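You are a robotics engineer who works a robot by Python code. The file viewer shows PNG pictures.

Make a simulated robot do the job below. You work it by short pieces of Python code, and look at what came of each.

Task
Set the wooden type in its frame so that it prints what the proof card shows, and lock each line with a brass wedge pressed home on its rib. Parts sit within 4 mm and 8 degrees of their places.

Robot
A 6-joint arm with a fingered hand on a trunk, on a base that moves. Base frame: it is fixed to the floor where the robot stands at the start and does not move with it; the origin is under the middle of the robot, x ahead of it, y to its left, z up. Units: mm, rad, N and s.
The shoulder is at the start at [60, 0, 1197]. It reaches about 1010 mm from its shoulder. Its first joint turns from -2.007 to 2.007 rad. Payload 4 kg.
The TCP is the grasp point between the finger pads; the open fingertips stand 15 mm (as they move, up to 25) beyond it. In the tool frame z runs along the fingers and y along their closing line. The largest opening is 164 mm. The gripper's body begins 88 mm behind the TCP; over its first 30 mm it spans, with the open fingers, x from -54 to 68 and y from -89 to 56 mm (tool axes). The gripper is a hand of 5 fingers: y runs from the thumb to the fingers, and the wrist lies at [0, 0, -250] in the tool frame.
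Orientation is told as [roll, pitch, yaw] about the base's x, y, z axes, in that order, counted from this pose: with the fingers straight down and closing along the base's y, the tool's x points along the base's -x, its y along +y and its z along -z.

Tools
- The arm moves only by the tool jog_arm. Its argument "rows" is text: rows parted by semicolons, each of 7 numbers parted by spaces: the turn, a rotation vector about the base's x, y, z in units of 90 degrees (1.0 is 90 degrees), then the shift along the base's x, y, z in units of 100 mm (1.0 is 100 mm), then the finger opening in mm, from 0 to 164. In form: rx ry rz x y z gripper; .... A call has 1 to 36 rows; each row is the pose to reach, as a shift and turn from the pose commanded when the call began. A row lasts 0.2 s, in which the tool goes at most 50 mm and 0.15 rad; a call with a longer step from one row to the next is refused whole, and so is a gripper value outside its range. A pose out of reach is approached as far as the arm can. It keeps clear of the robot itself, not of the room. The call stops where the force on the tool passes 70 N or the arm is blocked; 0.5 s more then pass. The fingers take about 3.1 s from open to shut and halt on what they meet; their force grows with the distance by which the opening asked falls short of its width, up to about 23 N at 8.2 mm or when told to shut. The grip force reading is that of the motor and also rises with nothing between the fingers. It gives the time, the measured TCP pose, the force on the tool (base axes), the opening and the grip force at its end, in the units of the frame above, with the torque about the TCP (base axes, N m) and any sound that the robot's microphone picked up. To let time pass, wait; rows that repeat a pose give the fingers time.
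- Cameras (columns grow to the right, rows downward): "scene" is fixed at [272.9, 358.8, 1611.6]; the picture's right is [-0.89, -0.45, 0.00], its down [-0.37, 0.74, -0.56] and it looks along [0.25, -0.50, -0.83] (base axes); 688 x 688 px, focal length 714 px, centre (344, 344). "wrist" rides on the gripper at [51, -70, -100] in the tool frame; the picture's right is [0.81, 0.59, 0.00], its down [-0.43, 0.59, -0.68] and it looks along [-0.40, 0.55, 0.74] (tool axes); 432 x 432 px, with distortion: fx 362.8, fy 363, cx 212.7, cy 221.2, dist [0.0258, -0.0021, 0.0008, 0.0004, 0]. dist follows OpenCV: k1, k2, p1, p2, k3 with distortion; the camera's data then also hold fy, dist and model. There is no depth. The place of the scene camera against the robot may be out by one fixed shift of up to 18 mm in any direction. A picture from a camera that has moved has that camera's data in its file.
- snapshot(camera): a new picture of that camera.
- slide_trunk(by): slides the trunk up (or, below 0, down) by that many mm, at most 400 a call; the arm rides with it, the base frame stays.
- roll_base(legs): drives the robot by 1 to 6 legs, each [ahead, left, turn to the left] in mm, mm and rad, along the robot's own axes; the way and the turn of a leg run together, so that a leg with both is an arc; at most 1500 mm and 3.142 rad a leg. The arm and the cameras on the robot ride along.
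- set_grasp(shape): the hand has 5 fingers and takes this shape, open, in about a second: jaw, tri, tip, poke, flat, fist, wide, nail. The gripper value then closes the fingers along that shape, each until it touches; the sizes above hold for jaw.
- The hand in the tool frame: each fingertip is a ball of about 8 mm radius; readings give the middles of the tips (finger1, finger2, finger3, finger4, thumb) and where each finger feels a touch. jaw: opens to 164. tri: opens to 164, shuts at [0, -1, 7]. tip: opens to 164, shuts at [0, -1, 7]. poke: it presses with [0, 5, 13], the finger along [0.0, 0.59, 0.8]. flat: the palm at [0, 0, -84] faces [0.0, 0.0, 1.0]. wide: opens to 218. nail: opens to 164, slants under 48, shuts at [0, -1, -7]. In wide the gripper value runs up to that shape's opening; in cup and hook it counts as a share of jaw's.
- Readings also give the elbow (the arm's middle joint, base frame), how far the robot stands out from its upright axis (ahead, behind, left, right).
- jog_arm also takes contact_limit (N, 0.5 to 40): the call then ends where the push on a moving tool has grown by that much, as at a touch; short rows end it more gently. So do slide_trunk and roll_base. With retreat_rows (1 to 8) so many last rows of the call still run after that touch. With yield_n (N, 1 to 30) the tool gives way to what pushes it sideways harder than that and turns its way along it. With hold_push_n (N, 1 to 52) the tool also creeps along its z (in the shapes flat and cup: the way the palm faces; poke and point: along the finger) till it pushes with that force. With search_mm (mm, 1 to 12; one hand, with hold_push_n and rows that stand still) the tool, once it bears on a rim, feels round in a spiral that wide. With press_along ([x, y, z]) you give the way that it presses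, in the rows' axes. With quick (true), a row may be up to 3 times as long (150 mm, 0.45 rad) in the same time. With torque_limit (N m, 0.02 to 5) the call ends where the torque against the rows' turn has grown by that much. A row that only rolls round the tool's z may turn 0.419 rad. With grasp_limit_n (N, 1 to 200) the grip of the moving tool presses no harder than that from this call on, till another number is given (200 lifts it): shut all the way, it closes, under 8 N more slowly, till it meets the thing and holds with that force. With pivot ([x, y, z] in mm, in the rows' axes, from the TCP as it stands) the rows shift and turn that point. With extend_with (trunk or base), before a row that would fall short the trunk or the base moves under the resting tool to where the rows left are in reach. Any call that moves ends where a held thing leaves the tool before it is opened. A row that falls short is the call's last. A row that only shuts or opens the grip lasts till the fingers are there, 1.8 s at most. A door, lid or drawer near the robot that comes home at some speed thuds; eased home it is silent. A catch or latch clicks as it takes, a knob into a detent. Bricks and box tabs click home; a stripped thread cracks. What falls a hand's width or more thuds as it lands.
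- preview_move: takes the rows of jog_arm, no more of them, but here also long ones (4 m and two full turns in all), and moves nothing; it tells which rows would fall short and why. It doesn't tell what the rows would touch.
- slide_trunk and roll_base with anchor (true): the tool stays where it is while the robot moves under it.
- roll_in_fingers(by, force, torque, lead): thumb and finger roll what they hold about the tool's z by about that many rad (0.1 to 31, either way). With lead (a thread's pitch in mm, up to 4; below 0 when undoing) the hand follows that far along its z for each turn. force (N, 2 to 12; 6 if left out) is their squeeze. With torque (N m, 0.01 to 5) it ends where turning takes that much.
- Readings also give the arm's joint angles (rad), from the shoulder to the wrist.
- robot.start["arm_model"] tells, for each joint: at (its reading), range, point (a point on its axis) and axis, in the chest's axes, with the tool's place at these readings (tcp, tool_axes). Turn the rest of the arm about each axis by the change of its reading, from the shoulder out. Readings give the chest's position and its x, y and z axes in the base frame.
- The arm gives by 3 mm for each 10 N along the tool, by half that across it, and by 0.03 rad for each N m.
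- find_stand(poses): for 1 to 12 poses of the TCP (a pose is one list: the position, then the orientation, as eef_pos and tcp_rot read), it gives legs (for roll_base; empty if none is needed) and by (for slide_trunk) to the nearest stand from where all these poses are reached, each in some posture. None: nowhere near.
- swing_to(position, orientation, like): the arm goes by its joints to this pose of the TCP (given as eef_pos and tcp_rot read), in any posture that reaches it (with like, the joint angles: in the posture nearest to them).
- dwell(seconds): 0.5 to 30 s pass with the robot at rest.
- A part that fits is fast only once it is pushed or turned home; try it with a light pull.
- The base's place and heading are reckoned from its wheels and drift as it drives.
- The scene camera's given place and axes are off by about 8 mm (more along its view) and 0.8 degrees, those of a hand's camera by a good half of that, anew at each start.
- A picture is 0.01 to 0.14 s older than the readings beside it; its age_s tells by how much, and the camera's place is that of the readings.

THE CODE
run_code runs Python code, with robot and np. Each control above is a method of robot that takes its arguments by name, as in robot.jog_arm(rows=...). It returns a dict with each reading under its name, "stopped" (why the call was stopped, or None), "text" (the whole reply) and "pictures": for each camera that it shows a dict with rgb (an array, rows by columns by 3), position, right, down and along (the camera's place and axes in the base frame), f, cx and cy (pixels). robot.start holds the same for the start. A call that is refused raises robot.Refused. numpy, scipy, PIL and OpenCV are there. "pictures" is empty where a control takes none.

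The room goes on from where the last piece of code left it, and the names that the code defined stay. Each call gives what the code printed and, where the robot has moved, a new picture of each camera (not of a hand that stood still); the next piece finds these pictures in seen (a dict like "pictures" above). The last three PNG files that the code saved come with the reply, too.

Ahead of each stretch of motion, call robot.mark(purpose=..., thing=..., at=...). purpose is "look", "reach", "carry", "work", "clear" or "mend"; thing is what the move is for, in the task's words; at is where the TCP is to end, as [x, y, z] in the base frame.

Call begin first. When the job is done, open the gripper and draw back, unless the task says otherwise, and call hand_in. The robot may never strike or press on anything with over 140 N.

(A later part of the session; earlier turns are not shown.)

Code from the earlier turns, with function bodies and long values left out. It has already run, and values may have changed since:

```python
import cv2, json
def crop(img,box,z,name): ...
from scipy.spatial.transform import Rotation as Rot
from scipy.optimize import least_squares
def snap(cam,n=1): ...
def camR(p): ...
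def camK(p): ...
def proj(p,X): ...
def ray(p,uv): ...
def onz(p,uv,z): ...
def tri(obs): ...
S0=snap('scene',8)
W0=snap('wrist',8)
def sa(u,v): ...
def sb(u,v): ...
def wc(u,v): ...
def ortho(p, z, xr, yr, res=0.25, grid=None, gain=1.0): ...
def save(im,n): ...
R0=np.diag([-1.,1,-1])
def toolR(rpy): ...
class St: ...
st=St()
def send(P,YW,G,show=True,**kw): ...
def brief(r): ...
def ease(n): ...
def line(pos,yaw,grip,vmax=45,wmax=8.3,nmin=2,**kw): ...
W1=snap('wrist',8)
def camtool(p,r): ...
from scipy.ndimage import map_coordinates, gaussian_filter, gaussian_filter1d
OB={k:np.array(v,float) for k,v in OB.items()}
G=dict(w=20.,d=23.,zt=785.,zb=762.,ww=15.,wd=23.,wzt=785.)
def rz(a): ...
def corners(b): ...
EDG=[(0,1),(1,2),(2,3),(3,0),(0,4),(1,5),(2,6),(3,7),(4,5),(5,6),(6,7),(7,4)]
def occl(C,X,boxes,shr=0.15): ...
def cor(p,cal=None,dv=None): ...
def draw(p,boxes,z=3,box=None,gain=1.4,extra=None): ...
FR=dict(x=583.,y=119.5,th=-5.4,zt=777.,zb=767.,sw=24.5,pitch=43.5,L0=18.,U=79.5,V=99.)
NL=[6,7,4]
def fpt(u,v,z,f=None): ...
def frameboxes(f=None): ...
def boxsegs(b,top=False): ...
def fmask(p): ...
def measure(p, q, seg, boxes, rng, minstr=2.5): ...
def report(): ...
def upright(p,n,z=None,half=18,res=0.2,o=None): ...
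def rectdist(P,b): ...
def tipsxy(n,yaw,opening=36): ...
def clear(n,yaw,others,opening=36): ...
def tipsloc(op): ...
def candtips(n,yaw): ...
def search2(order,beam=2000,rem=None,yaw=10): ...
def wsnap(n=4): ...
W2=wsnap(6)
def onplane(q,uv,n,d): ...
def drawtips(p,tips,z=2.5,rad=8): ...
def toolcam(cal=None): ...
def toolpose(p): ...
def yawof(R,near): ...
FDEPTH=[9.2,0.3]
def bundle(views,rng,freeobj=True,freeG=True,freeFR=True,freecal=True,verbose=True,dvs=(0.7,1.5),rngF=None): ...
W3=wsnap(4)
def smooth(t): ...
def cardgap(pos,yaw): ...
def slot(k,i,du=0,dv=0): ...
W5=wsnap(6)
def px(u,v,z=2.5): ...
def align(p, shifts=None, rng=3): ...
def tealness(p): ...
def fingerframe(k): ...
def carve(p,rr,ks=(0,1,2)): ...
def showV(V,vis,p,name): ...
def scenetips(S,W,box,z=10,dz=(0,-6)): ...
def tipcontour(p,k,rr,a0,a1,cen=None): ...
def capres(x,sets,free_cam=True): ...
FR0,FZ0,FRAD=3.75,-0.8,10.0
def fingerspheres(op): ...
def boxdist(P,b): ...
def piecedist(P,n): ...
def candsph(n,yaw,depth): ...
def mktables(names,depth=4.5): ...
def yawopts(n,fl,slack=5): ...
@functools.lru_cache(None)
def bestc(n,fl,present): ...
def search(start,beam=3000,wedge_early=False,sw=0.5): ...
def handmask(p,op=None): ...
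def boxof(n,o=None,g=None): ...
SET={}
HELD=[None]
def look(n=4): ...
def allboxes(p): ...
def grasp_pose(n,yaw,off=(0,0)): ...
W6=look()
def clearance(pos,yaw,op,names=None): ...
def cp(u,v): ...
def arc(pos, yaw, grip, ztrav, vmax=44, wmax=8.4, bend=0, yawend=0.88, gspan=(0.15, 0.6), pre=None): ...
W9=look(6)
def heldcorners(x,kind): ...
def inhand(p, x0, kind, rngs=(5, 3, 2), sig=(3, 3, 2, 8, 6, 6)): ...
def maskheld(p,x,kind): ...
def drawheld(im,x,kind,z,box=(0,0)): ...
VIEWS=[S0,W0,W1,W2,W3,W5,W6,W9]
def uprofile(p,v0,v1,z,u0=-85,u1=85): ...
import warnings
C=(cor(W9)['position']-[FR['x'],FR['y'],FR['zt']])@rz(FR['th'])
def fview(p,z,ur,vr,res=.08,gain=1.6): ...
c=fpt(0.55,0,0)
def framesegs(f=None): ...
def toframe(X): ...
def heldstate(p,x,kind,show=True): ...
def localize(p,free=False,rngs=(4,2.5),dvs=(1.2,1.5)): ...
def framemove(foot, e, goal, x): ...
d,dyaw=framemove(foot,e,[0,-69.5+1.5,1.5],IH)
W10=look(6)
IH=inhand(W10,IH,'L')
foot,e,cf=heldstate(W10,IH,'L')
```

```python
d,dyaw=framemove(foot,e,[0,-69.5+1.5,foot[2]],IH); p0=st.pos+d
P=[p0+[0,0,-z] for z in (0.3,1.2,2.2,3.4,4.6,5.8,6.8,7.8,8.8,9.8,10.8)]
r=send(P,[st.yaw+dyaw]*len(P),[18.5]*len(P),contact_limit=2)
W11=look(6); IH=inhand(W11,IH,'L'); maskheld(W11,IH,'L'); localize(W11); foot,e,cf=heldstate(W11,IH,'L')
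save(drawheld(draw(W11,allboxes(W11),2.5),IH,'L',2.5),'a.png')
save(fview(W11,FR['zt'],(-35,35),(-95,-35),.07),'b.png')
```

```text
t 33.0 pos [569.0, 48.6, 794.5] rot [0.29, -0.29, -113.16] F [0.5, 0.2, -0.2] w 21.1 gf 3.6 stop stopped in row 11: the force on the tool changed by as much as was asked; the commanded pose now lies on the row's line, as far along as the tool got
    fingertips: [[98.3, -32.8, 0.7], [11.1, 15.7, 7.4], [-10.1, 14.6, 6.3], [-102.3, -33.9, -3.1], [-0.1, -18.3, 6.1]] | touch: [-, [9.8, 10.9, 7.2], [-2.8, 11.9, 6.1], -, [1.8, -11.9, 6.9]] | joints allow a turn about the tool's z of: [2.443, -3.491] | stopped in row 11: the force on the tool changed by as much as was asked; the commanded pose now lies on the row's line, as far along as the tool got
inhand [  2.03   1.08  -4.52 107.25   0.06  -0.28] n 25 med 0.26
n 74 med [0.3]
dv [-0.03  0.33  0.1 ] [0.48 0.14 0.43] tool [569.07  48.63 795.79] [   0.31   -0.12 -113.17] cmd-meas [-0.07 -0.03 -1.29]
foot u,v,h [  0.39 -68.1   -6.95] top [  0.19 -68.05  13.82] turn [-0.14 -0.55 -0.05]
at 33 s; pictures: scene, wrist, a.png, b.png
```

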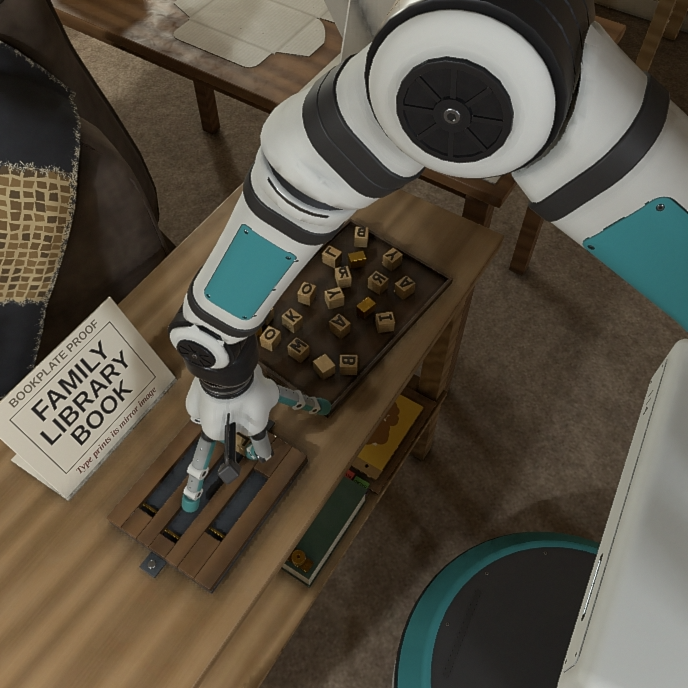

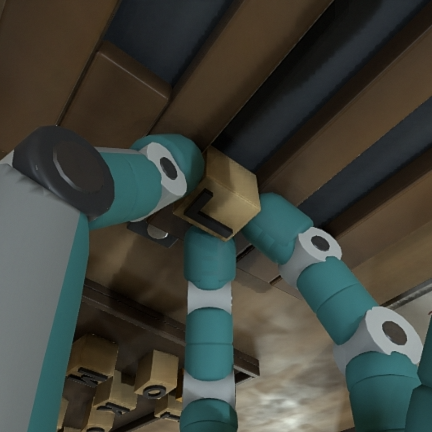

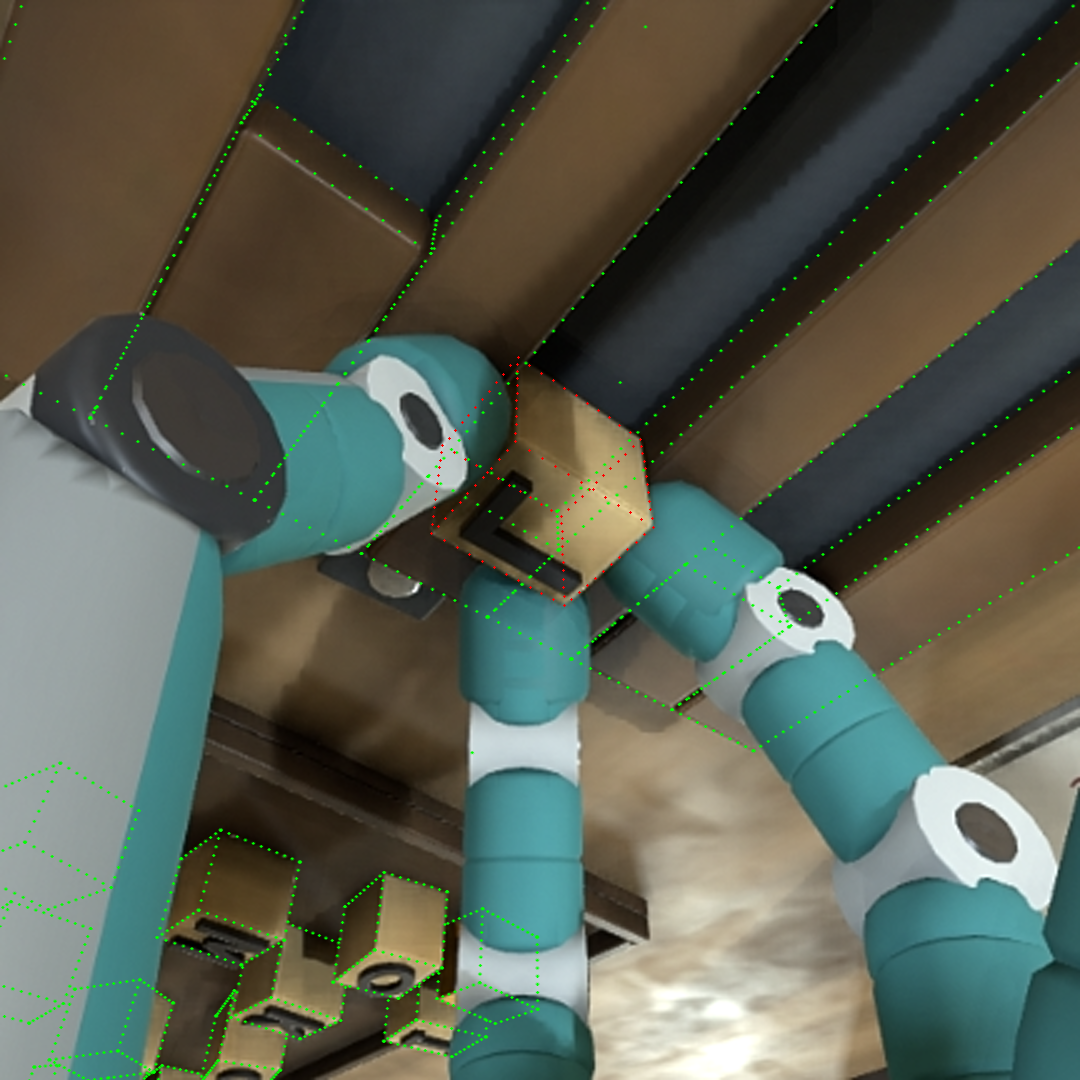

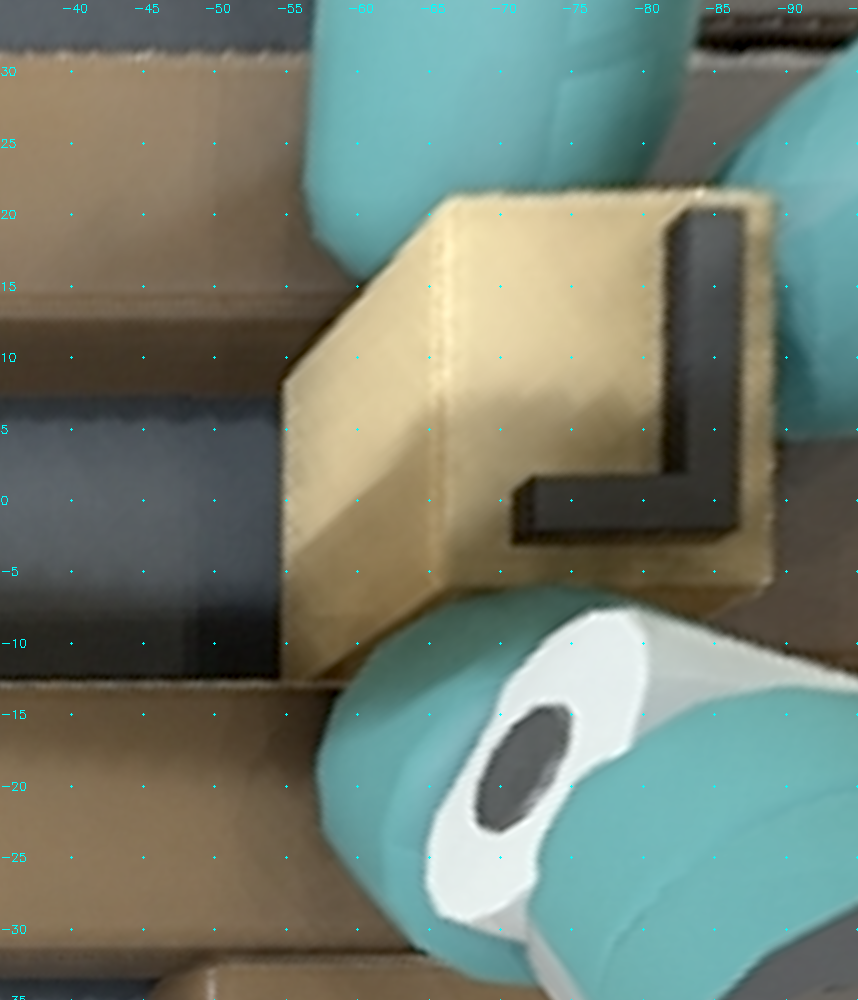

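```python
T,R=toolpose(W11); OFF=st.pos-T
p0=st.pos.copy(); d=rz(FR['th'])@[-0.3,-1.7,0]
robot.mark(purpose="carry",thing="wooden type L",at=(T+d).tolist())
st.pos=np.array(st.pos)
r=send([p0+d*.5+[0,0,-.5],p0+d+[0,0,-.5]],[st.yaw]*2,[18.5]*2)
W12=look(4); IH=inhand(W12,IH,'L'); maskheld(W12,IH,'L'); localize(W12); foot,e,cf=heldstate(W12,IH,'L')
T,R=toolpose(W12); OFF=st.pos-T
robot.mark(purpose="clear",thing="wooden type L",at=(T+[0,0,25]).tolist())
r=send([st.pos.copy()],[st.yaw],[30])
HELD[0]=None; SET['L2']=(1,0); OB['L2']=np.r_[fpt(0,-69.5,0)[:2],FR['th']]
W13=look(4); localize(W13,['L2']); print(toframe(np.r_[OB['L2'][:2],0])[:2],OB['L2'][2]-FR['th'])
save(draw(W13,allboxes(W13),2.5),'a.png')
```

```text
t 33.9 pos [569.5, 47.2, 795.1] rot [0.4, -0.17, -113.16] F [-0.3, 0.7, 3.3] w 22.5 gf 4.6 stop None
    fingertips: [[96.5, -32.1, 0.5], [11.1, 15.7, 7.4], [-10.1, 14.6, 6.3], [-104.2, -33.4, -2.2], [-0.1, -18.3, 6.1]] | touch: [-, [10.8, 12.7, 9.9], [-4.8, 11.7, 5.9], -, [1.8, -11.4, 6.0]] | joints allow a turn about the tool's z of: [2.443, -3.491]
inhand [  2.38   0.87  -4.99 107.62  -0.42   0.5 ] n 24 med 0.24
n 76 med [0.33]
dv [0.2  1.32 0.54] [ 0.9   0.55 -0.05] tool [569.12  47.21 795.23] [   0.45   -0.05 -113.19] cmd-meas [-0.6  -0.27 -1.23]
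foot u,v,h [  0.26 -69.27  -7.05] top [  0.29 -69.05  13.72] turn [-0.6   0.08  0.29]
t 35.0 pos [569.0, 47.1, 794.6] rot [0.34, -0.17, -113.22] F [-0.2, -0.6, 1.3] w 31.8 gf 0.1 stop None
    mean force: [0.45, 0.33, 1.9] | fingertips: [[97.7, -31.8, 0.0], [12.6, 18.6, 5.9], [-12.6, 17.5, 6.4], [-104.2, -33.4, -2.2], [0.1, -21.5, 5.9]] | touch: [-, [15.5, 15.9, 15.3], -, -, -] | joints allow a turn about the tool's z of: [2.443, -3.491]
n 90 med [0.3]
dv [0.01 1.47 0.88] [0.24 0.36 0.17] tool [568.48  47.27 795.09] [   0.35   -0.09 -113.18] cmd-meas [ 0.05 -0.33 -1.09]
[ -0.5  -66.96] -0.08963704711651577
at 35 s; pictures: scene, wrist, a.png
```

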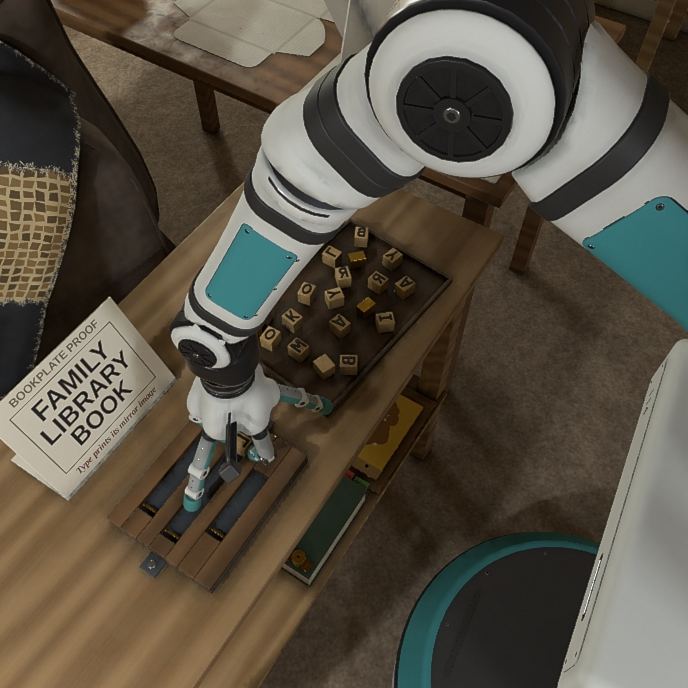

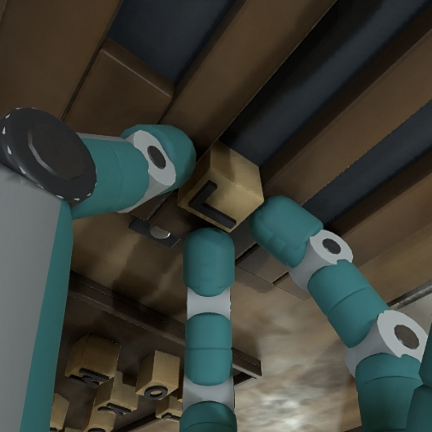

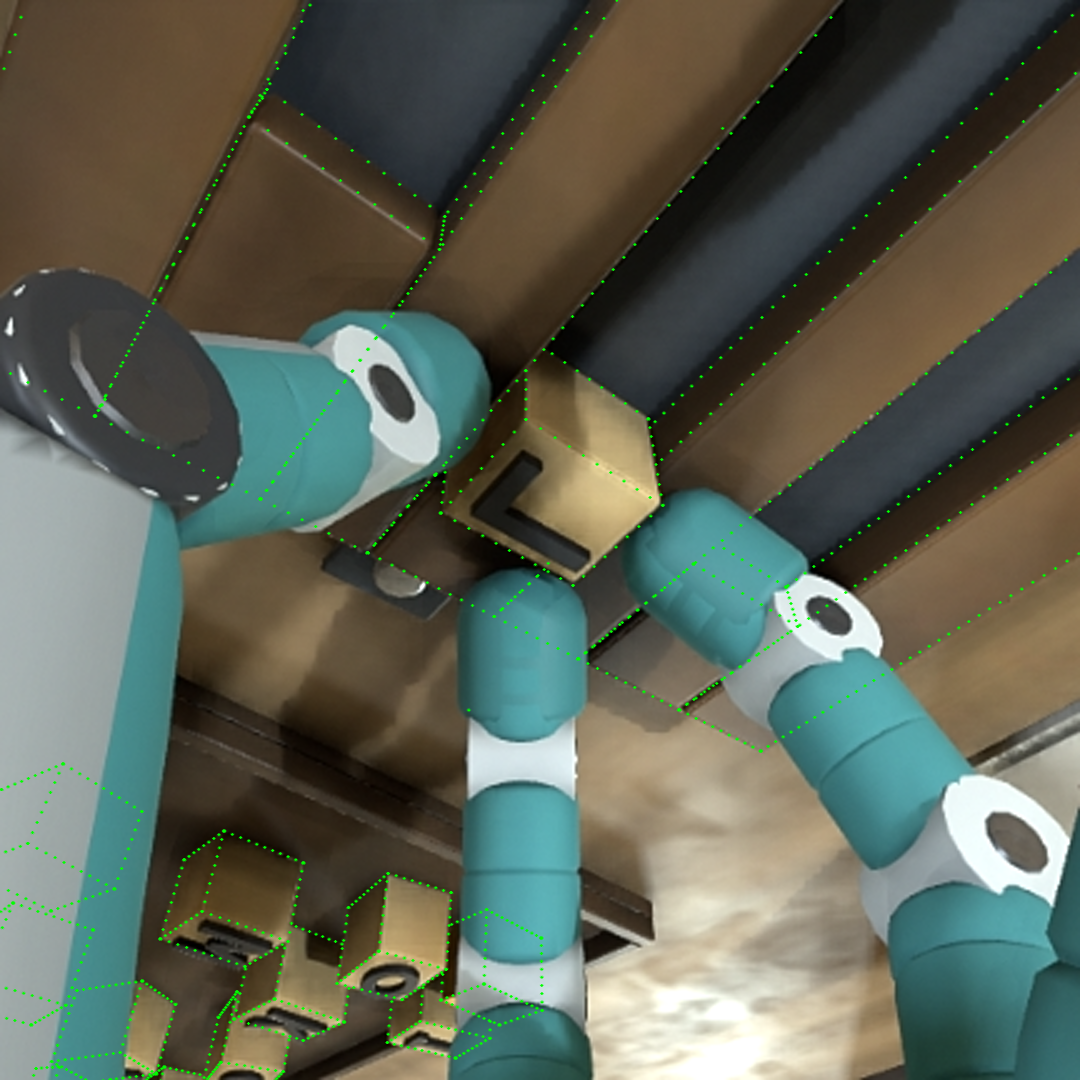

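```python
DZ=6.5
def outer(state):
    # outer fingertips (camera-tied); state 0 at rest, 1 drawn in as under a light grip
    r_,z_=(117.5,-10.) if state==0 else (102.,0.5)
    pts=[]
    for sg in(1,-1):
        e=np.array([sg*.951,-.309,0]); pts+= [e*r_+[0,0,z_-DZ-.8], e*(r_-3)+[0,0,z_-DZ-14]]
    return np.array(pts)
def clearance(pos,yaw,op,names=None,n=5):
    Rt=(rz(yaw)@R0).T; P=fingerspheres(op)@Rt+pos; O=outer(0)@Rt+pos; O1=outer(1)@Rt+pos; names=names or [m for m in OB if m!=HELD[0]]
    f=lambda P:sorted([(round(float(piecedist(P,m).min()-FRAD),1),m) for m in names])
    return f(P)[:n],f(O)[:2],f(O1)[:2]
m_=np.r_[rz(OB['F'][2])[:2,1],0]; print('roll direction',m_)
cpt=np.r_[OB['F'][:2],G['zb']+G['w']]+m_*(10.4-4)
yawF=OB['F'][2]-54; e3=(rz(yawF)@R0)@fingerframe(1)[0]
tcpF=cpt-e3*(33+2)+[0,0,9.3]
for ds,dz in ((0,0),(12,0),(22,-3),(32,-8)): print(ds,clearance(tcpF+m_*ds+[0,0,dz],yawF,50))
robot.mark(purpose="mend",thing="wooden type F",at=tcpF.tolist())
P,Y,Gp=arc(tcpF+[0,0,10]+OFF*[0,0,1]+[0.3,0,-.8],yawF,50,819,gspan=(0.2,0.8))
r=send(P,Y,Gp)
W14=look(4); print(align(W14)); localize(W14); localize(W14,['F','B2'],(3,2)); print(OB['F'])
save(draw(W14,allboxes(W14),2.5),'a.png')
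```

```text
roll direction [0.48 0.88 0.  ]
0 ([(0.1, 'F'), (19.2, 'B2'), (20.5, 'M'), (57.2, 'A1'), (60.3, 'K')], [(14.9, 'I2'), (36.7, 'W3')], [(11.6, 'I2'), (32.2, 'A1')])
12 ([(2.9, 'F'), (17.9, 'M'), (28.6, 'B2'), (56.2, 'O1'), (62.2, 'K')], [(17.5, 'I2'), (34.5, 'A1')], [(18.7, 'I2'), (28.9, 'A1')])
22 ([(9.4, 'F'), (17.1, 'M'), (36.8, 'B2'), (52.0, 'O1'), (64.3, 'K')], [(18.8, 'I2'), (29.5, 'A1')], [(19.4, 'B2'), (25.5, 'I2')])
32 ([(18.1, 'F'), (19.0, 'M'), (45.7, 'B2'), (48.7, 'O1'), (55.1, 'L2')], [(22.4, 'I2'), (24.8, 'A1')], [(9.8, 'B2'), (22.3, 'A1')])
t 37.4 pos [503.6, -81.9, 811.2] rot [0.06, -0.06, -82.91] F [0.5, 0.0, 0.6] w 48.5 gf 0.0 stop None
    fingertips: [[111.9, -37.7, -11.0], [19.0, 26.1, 6.6], [-18.8, 26.5, 7.1], [-112.8, -36.5, -11.1], [0.1, -32.9, 7.1]] | joints allow a turn about the tool's z of: [3.316, -2.618]
(np.float64(3575.040319270849), np.float64(1.7763568394002505e-15), np.float64(1.4000000000000021))
n 99 med [0.37]
dv [ 0.83  0.26 -1.25] [ 0.05 -1.58  1.26] tool [504.75 -83.3  811.57] [  0.12   0.03 -82.86] cmd-meas [-0.27  2.06 -0.99]
n 97 med [0.3]
dv [ 1.15  0.56 -1.31] [-0.01 -0.31  0.28] tool [504.98 -83.13 811.5 ] [  0.11   0.02 -82.95] cmd-meas [-0.5   1.89 -0.92]
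[ 532.2  -103.23  -28.03]
at 37 s; pictures: scene, wrist, a.png
```

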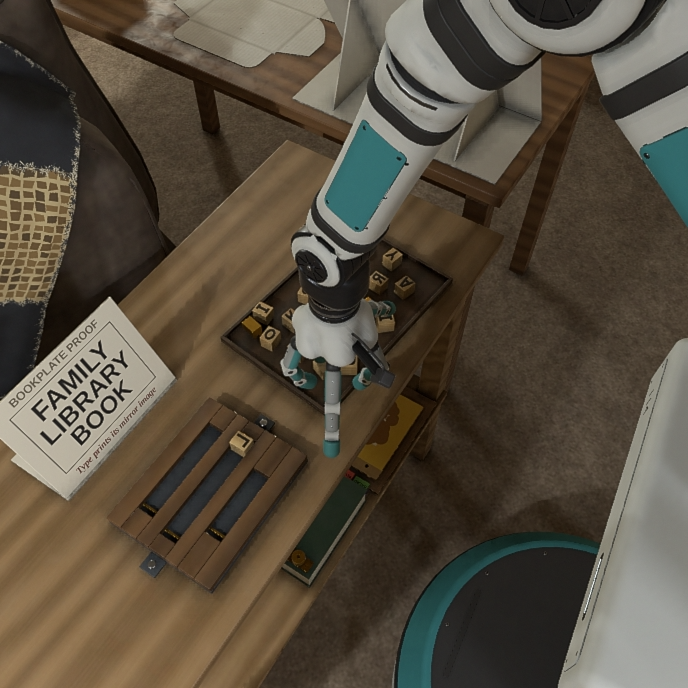

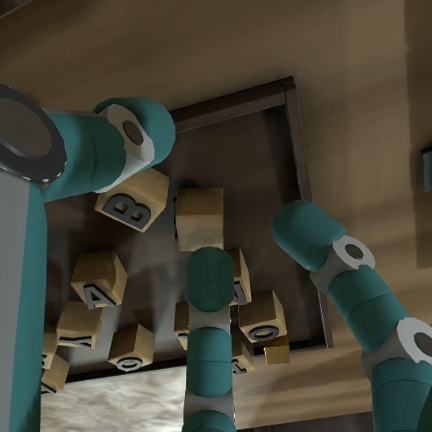

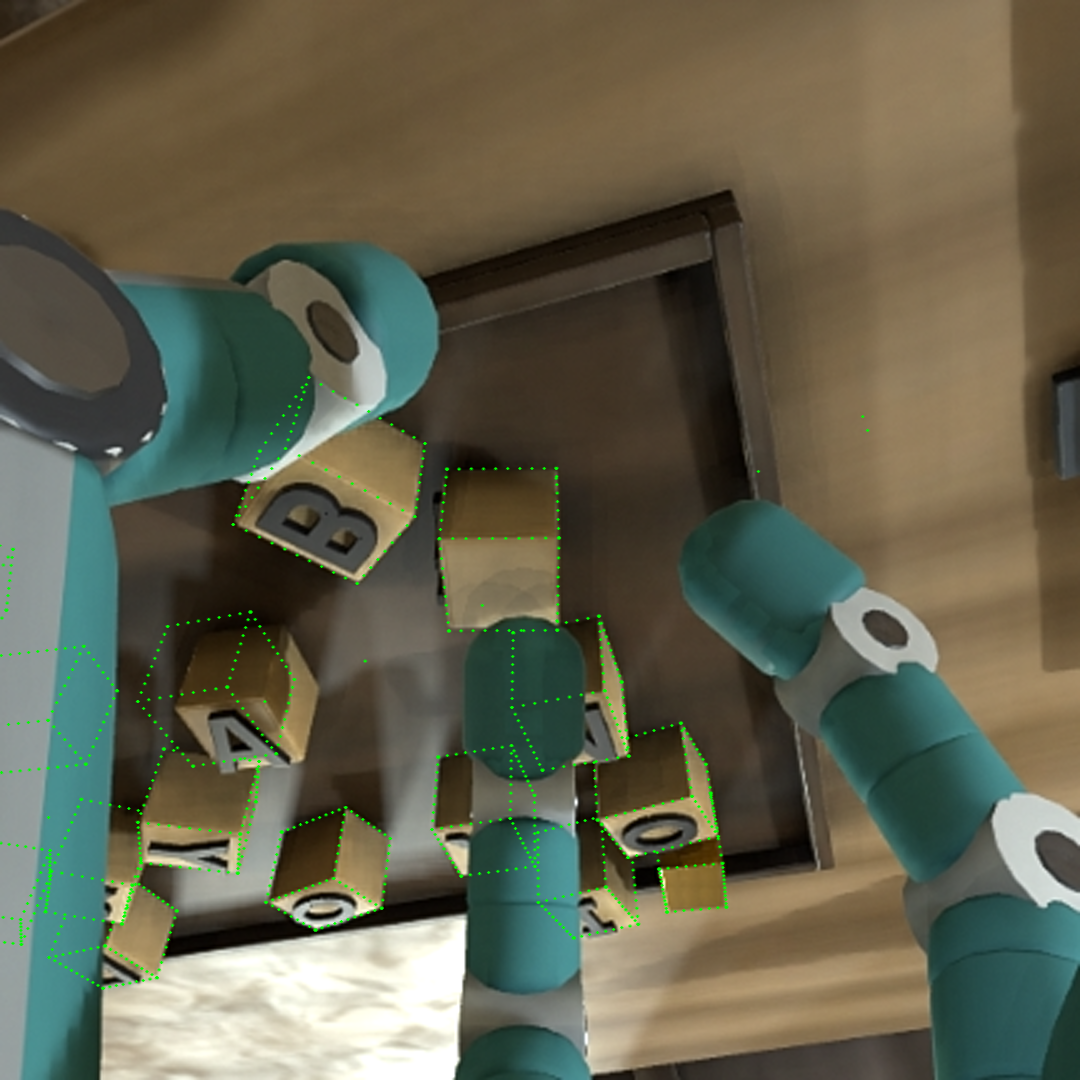

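```python
T,R=toolpose(W14); OFF=st.pos-T
m_=np.r_[rz(OB['F'][2])[:2,1],0]
cpt=np.r_[OB['F'][:2],G['zb']+G['w']]+m_*(10.4-4)
e3=R@fingerframe(1)[0]; tcpF=cpt-e3*(32.5+2)+[0,0,9.3]
print(tcpF-T)
p1=tcpF+OFF
r=send([st.pos+(p1-st.pos)*[1,1,.4],st.pos+(p1-st.pos)*[1,1,.7],p1+[0,0,1.2],p1+[0,0,.4],p1+[0,0,-.3],p1+[0,0,-1.0],p1+[0,0,-1.6]],[st.yaw]*7,[50]*7,contact_limit=1.8)
W15=look(3); localize(W15); save(draw(W15,allboxes(W15),5,(120,120,330,330)),'a.png')
```

```text
[ 0.04  2.26 -8.94]
t 39.6 pos [504.9, -80.1, 800.2] rot [0.06, -0.06, -83.02] F [-0.6, -0.4, -1.1] w 48.6 gf 0.1 stop stopped in row 7: the force on the tool changed by as much as was asked; the commanded pose now lies on the row's line, as far along as the tool got
    fingertips: [[111.9, -37.7, -11.0], [19.0, 26.1, 6.6], [-18.6, 26.3, 7.3], [-112.8, -36.5, -11.1], [0.1, -32.9, 7.1]] | joints allow a turn about the tool's z of: [3.316, -2.618] | stopped in row 7: the force on the tool changed by as much as was asked; the commanded pose now lies on the row's line, as far along as the tool got
n 91 med [0.27]
dv [-0.31  0.2   0.38] [ 0.17  0.33 -0.58] tool [504.49 -80.14 801.5 ] [  0.08  -0.02 -83.07] cmd-meas [ 0.41  0.04 -1.3 ]
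at 40 s; pictures: scene, wrist, a.png
```

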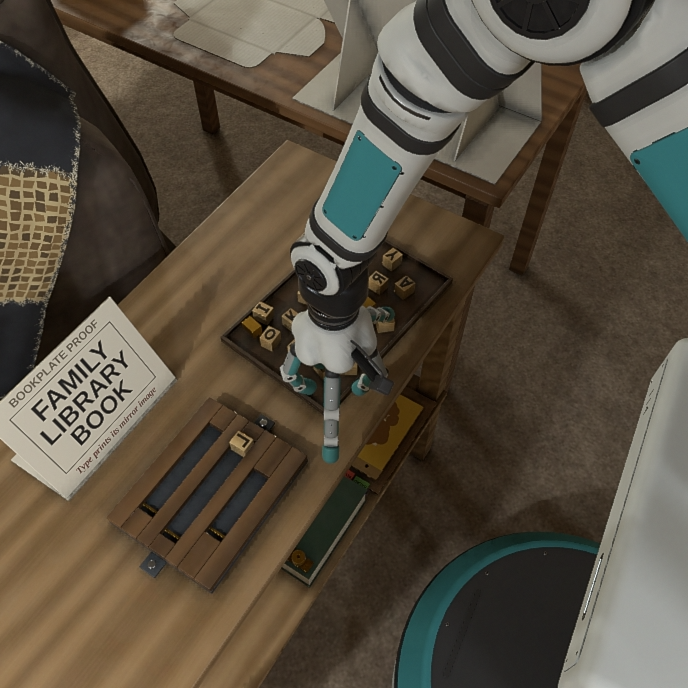

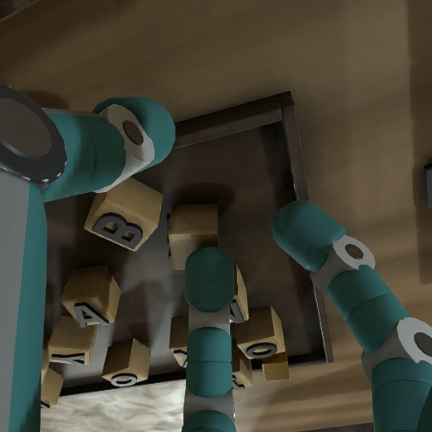

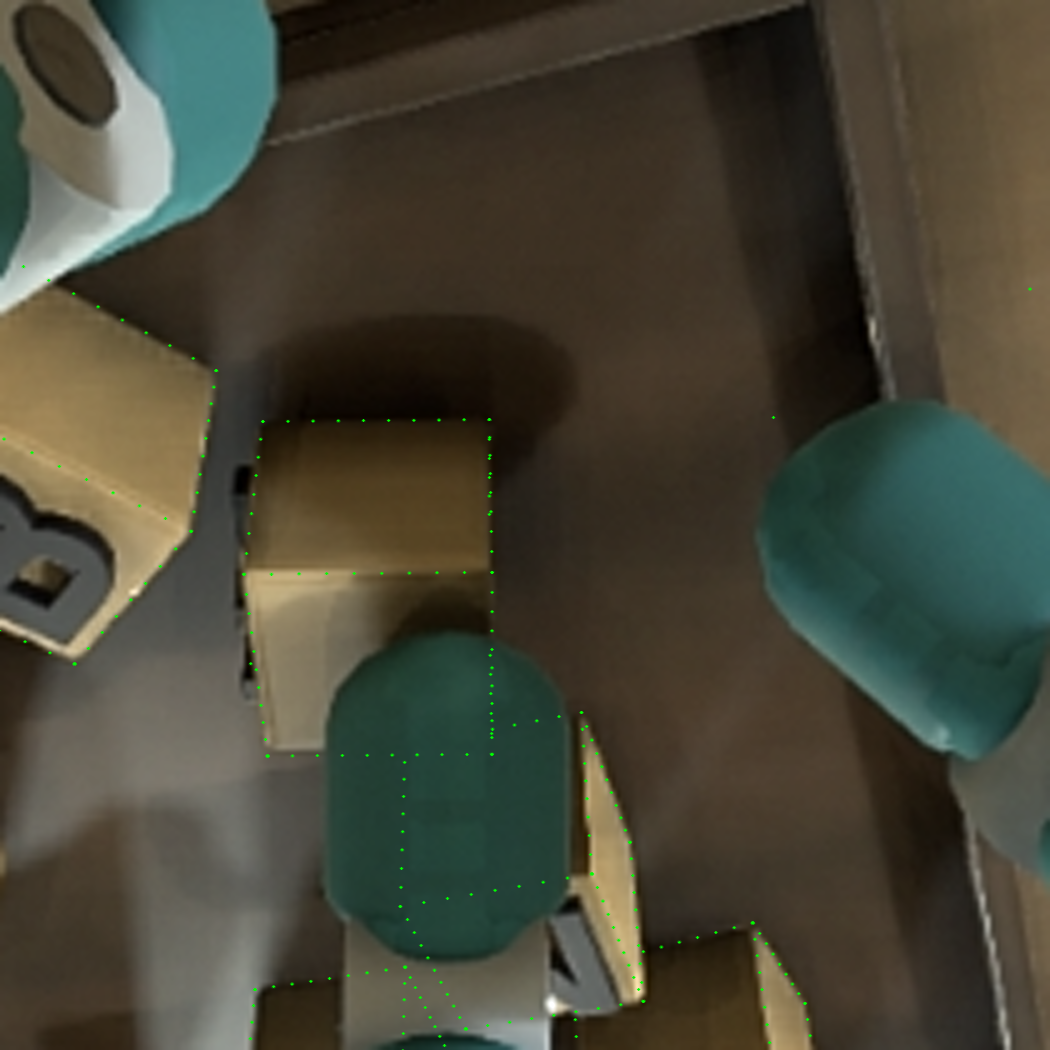

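```python
s_=np.array([0,0,1,2.5,4.5,6.5,8.5,10.5,12.5,14.5,16.5,18.5,20.5]); z_=np.interp(s_,[0,7.2,12.7,18.4,22],[0,0.5,0,-1.5,-3.2])-0.4
p0=st.pos.copy()
r=send([p0+m_*a+[0,0,b] for a,b in zip(s_,z_)],[st.yaw]*len(s_),[50]*len(s_),hold_push_n=2)
st.pos=np.array(r['eef_pos'],float)
W16=look(3); W16['objs']=[n for n in W16['objs'] if n not in('F','A1')]; localize(W16); save(draw(W16,allboxes(W16),5,(120,120,330,330)),'a.png')
```

```text
t 42.7 pos [512.8, -62.4, 796.6] rot [0.06, -0.06, -83.02] F [0.7, -0.5, 0.7] w 47.9 gf 0.1 stop None
    fingertips: [[111.9, -37.7, -11.0], [19.0, 26.1, 6.6], [-18.6, 26.3, 7.3], [-112.8, -36.5, -11.1], [0.1, -32.9, 7.1]] | joints allow a turn about the tool's z of: [3.142, -2.793]
n 52 med [0.27]
dv [0.49 1.15 0.41] [-0.21 -0.05  0.13] tool [513.85 -62.06 796.73] [  0.17  -0.01 -82.93] cmd-meas [-1.05 -0.34 -0.13]
at 43 s; pictures: scene, wrist, a.png
```

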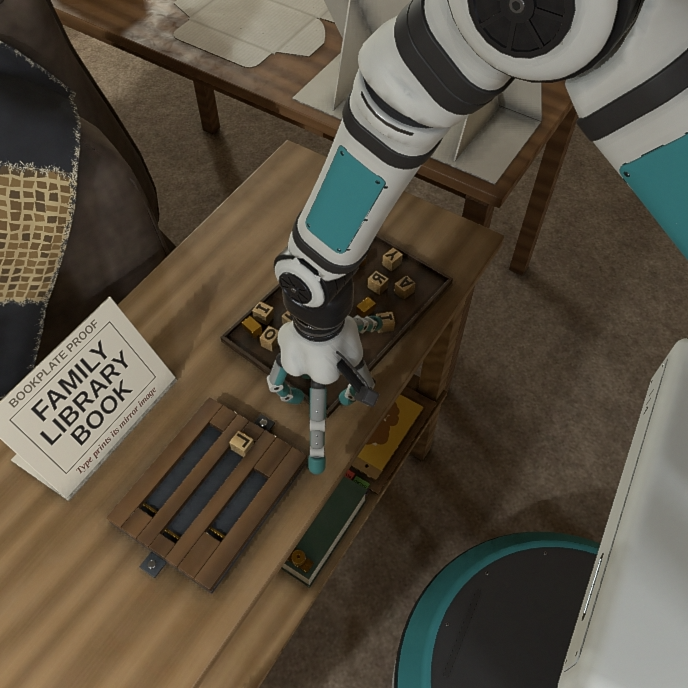

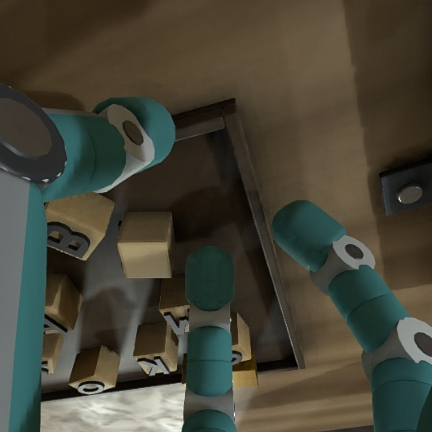

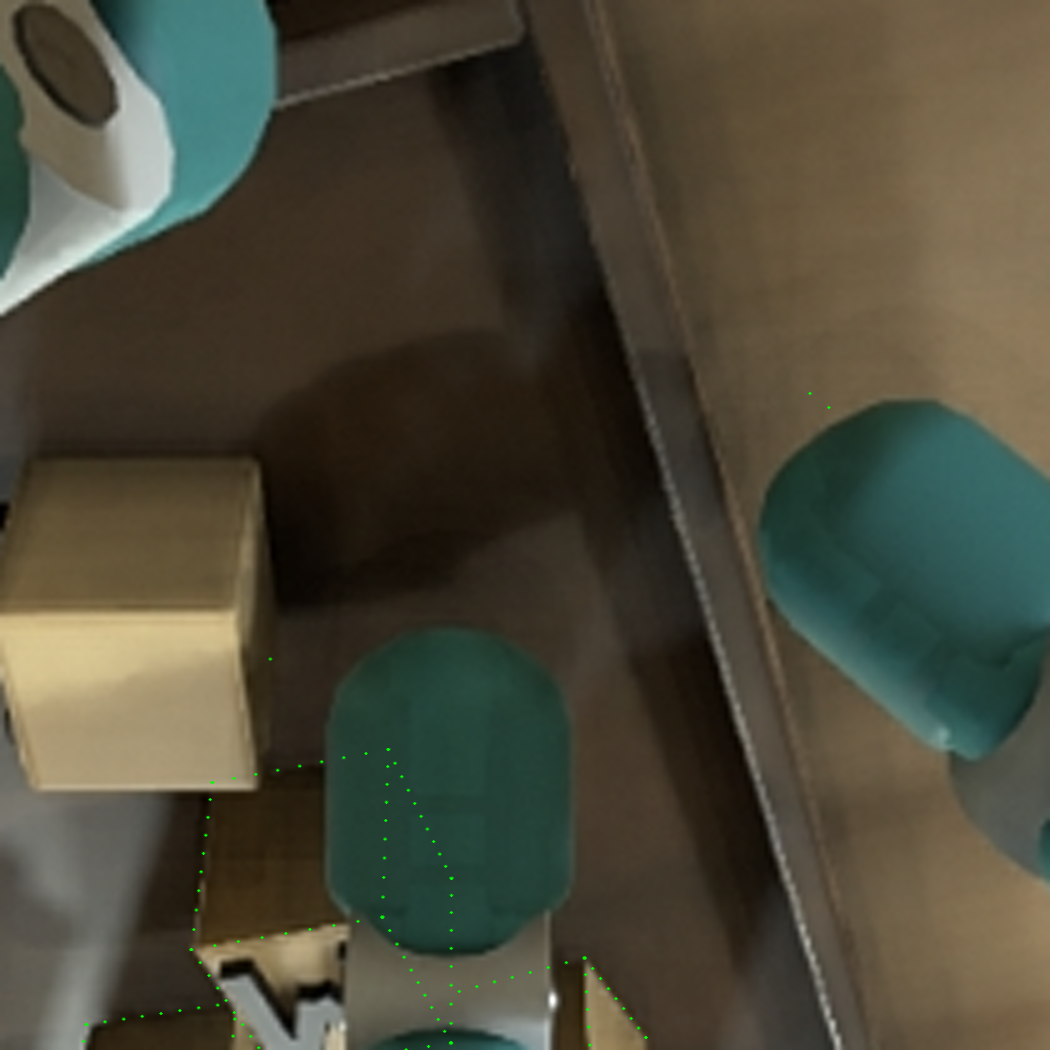

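```python
old=OB['F'].copy()
X=onz(cor(W14),[px(180,692),px(243,702),px(318,685),px(303,762),px(217,770)],G['zt']); print(X[:,:2])
W16['objs']=[n for n in OB if n!='A1']; localize(W16,['F'],(5,3,2)); print(old,OB['F'],(OB['F']-old)[:2]@m_[:2])
S16=snap('scene',6)
def findpiece(p,n,span=12,dth=35):
    # coarse search of one piece by edge support
    if 'gm' not in p:
        lg=gaussian_filter(np.sqrt(p['f32']+2)*10,(1.0,1.0,0)); p['gx']=np.gradient(lg,axis=1); p['gy']=np.gradient(lg,axis=0); p['gm']=1
    q=cor(p); best=None; H=p['rgb'].shape[0]; o0=OB[n].copy()
    for da in np.arange(-dth,dth+1,4):
        b=boxof(n,o0+[0,0,da]); X=[];D=[]
        for a_,b_ in boxsegs(b,n[0]=='W'):
            x=a_+np.linspace(.1,.9,8)[:,None]*(b_-a_); ok=~occl(q['position'],x,[b]); X+=list(x[ok]); D+=[(b_-a_)/np.linalg.norm(b_-a_)]*ok.sum()
        X=np.array(X);D=np.array(D)
        for dx in np.arange(-span,span+.1,1):
            for dy in np.arange(-span,span+.1,1):
                Y=X+[dx,dy,0]; uv=proj(q,Y); d=proj(q,Y+D)-uv; nn=np.c_[-d[:,1],d[:,0]]; nn/=np.linalg.norm(nn,axis=1,keepdims=True)+1e-9
                iu=np.clip(np.round(uv).astype(int),0,H-1)
                g=np.linalg.norm(p['gx'][iu[:,1],iu[:,0]]*nn[:,:1]+p['gy'][iu[:,1],iu[:,0]]*nn[:,1:],axis=1)*~fmask(p)[iu[:,1],iu[:,0]]
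                sc=np.minimum(g,12).mean()
                if best is None or sc>best[0]: best=(sc,o0+[dx,dy,da])
    OB[n]=best[1]; return best
print(findpiece(W15,'A1')); W15['objs']=[n for n in OB if n!='F']; W14['objs']=list(W15['objs'])
for rg in(3,2): bundle([W14,W15],rg,['A1'],False,False,False)
print(OB['A1'])
for p in VIEWS: p['objs']=[n for n in p['objs'] if n not in('A1','F')]
W16['objs']=list(OB)
save(draw(W16,allboxes(W16),2.5),'a.png'); save(draw(W15,allboxes(W15),2.5),'b.png')
```

```text
[[ 526.48 -174.92]
 [ 535.16 -165.99]
 [ 538.14 -149.13]
 [ 558.18 -168.62]
 [ 551.36 -187.29]]
n 69 med [0.38]
dv [0.42 1.28 0.53] [-0.3   0.24  0.07] tool [513.75 -61.96 796.83] [  0.16  -0.01 -82.95] cmd-meas [-0.95 -0.44 -0.23]
[ 532.2  -103.23  -28.03] [ 531.26 -103.32  -30.3 ] -0.520042693780589
(np.float64(5.756152699408271), array([ 550.56, -175.16,  133.79]))
n 167 med [0.34, 0.27]
n 169 med [0.31, 0.28]
[ 551.27 -175.9   135.63]
at 43 s; pictures: a.png, b.png
```

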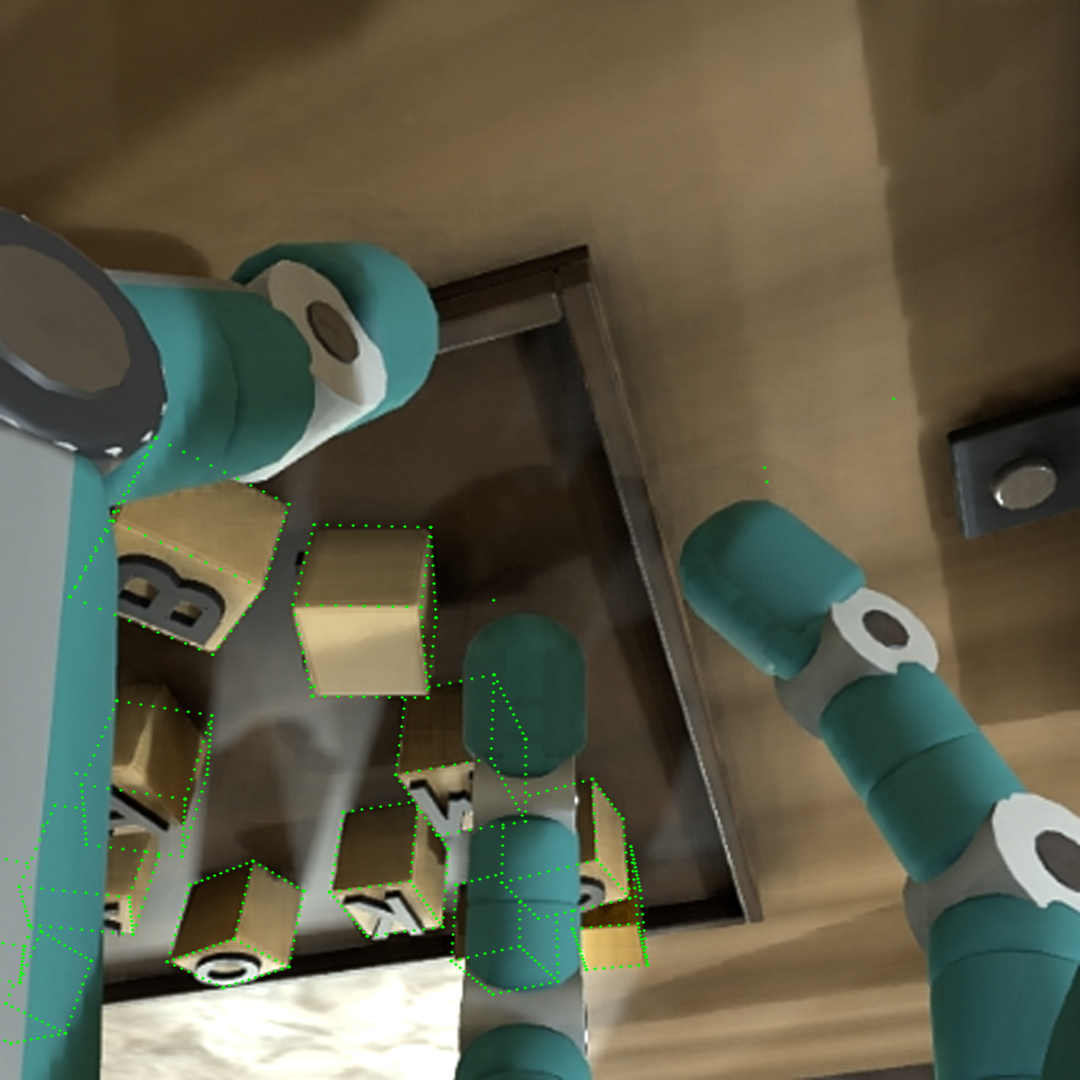

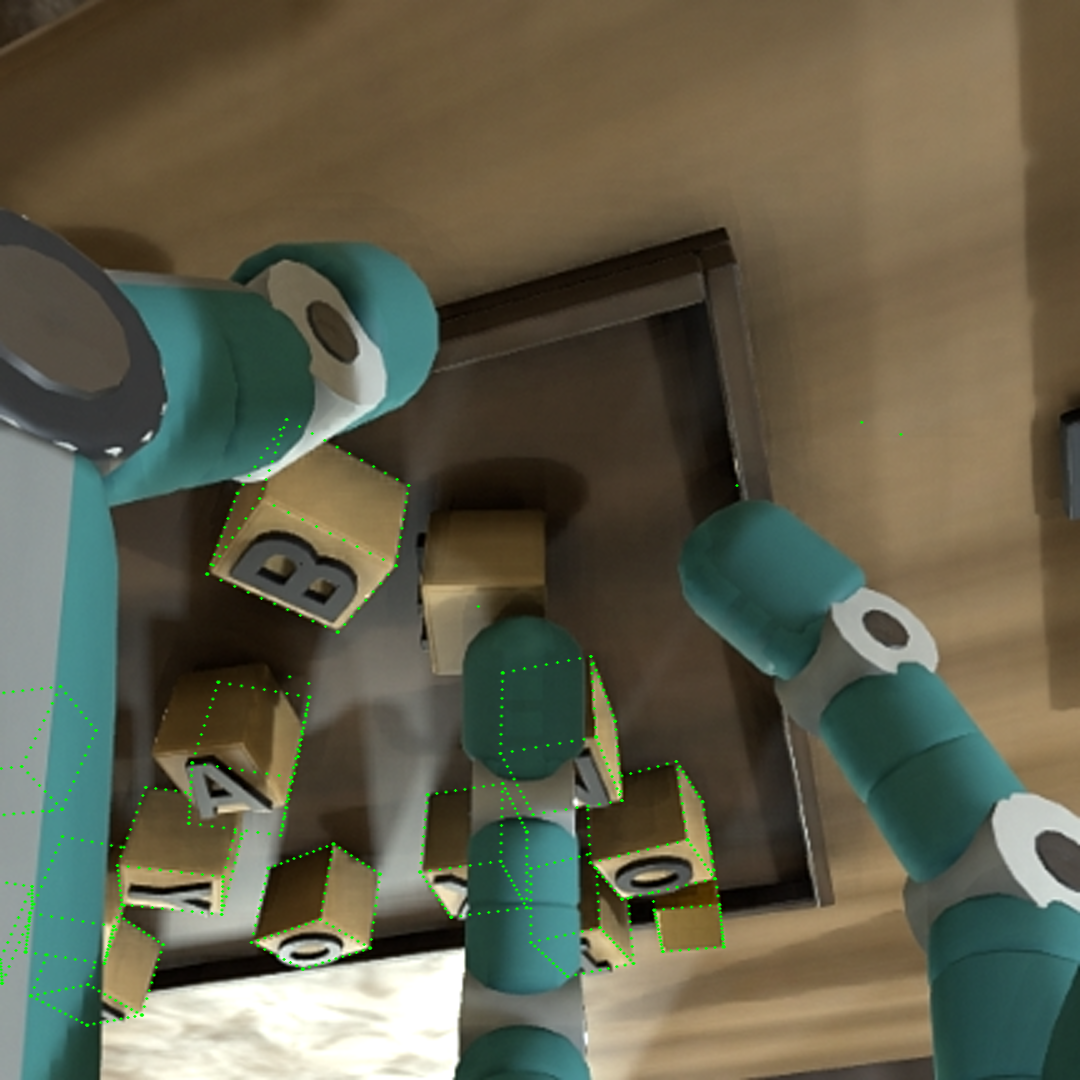

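```python
T,R=toolpose(W16); OFF=st.pos-T
m_=np.r_[rz(OB['F'][2])[:2,1],0]
cpt=np.r_[OB['F'][:2],G['zb']+G['w']]+m_*(10.4-7)
e3=R@fingerframe(1)[0]; tcpF=cpt-e3*(32.5+1)+[0,0,8.2]; p1=tcpF+OFF; p0=st.pos.copy()
robot.mark(purpose="mend",thing="wooden type F",at=tcpF.tolist())
P=[p0+[0,0,4],p0+(p1-p0)*.3+[0,0,7],p0+(p1-p0)*.75+[0,0,6],p1+[0,0,3],p1+[0,0,1],p1,p1-[0,0,.8],p1-[0,0,.8],p1-[0,0,.8]]
r=send(P,[st.yaw]*len(P),[50]*len(P))
W17=look(3); W17['objs']=[n for n in OB if n!='A1']; localize(W17); save(draw(W17,allboxes(W17),5,(120,120,330,330)),'a.png')
crop(np.clip(W15['f32']*2,0,255).astype(np.uint8),(45,250,135,340),8,'b.png')
```

```text
t 44.8 pos [503.0, -83.6, 801.2] rot [0.17, -0.06, -83.02] F [-0.2, 0.5, 0.9] w 48.8 gf 0.0 stop None
    mean force: [-0.04, -0.38, 1.46] | fingertips: [[111.9, -37.7, -11.0], [19.0, 26.1, 6.6], [-19.6, 27.2, 7.6], [-112.8, -36.5, -11.1], [0.1, -32.9, 7.1]] | touch: [-, -, [-19.0, 25.8, 16.6], -, -] | joints allow a turn about the tool's z of: [3.316, -2.618]
n 97 med [0.33]
dv [-0.08  0.74  0.8 ] [-0.03  1.17  0.57] tool [503.72 -83.55 801.32] [  0.23  -0.04 -83.03] cmd-meas [-1.01 -1.05 -0.93]
at 45 s; pictures: scene, wrist, a.png, b.png
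```

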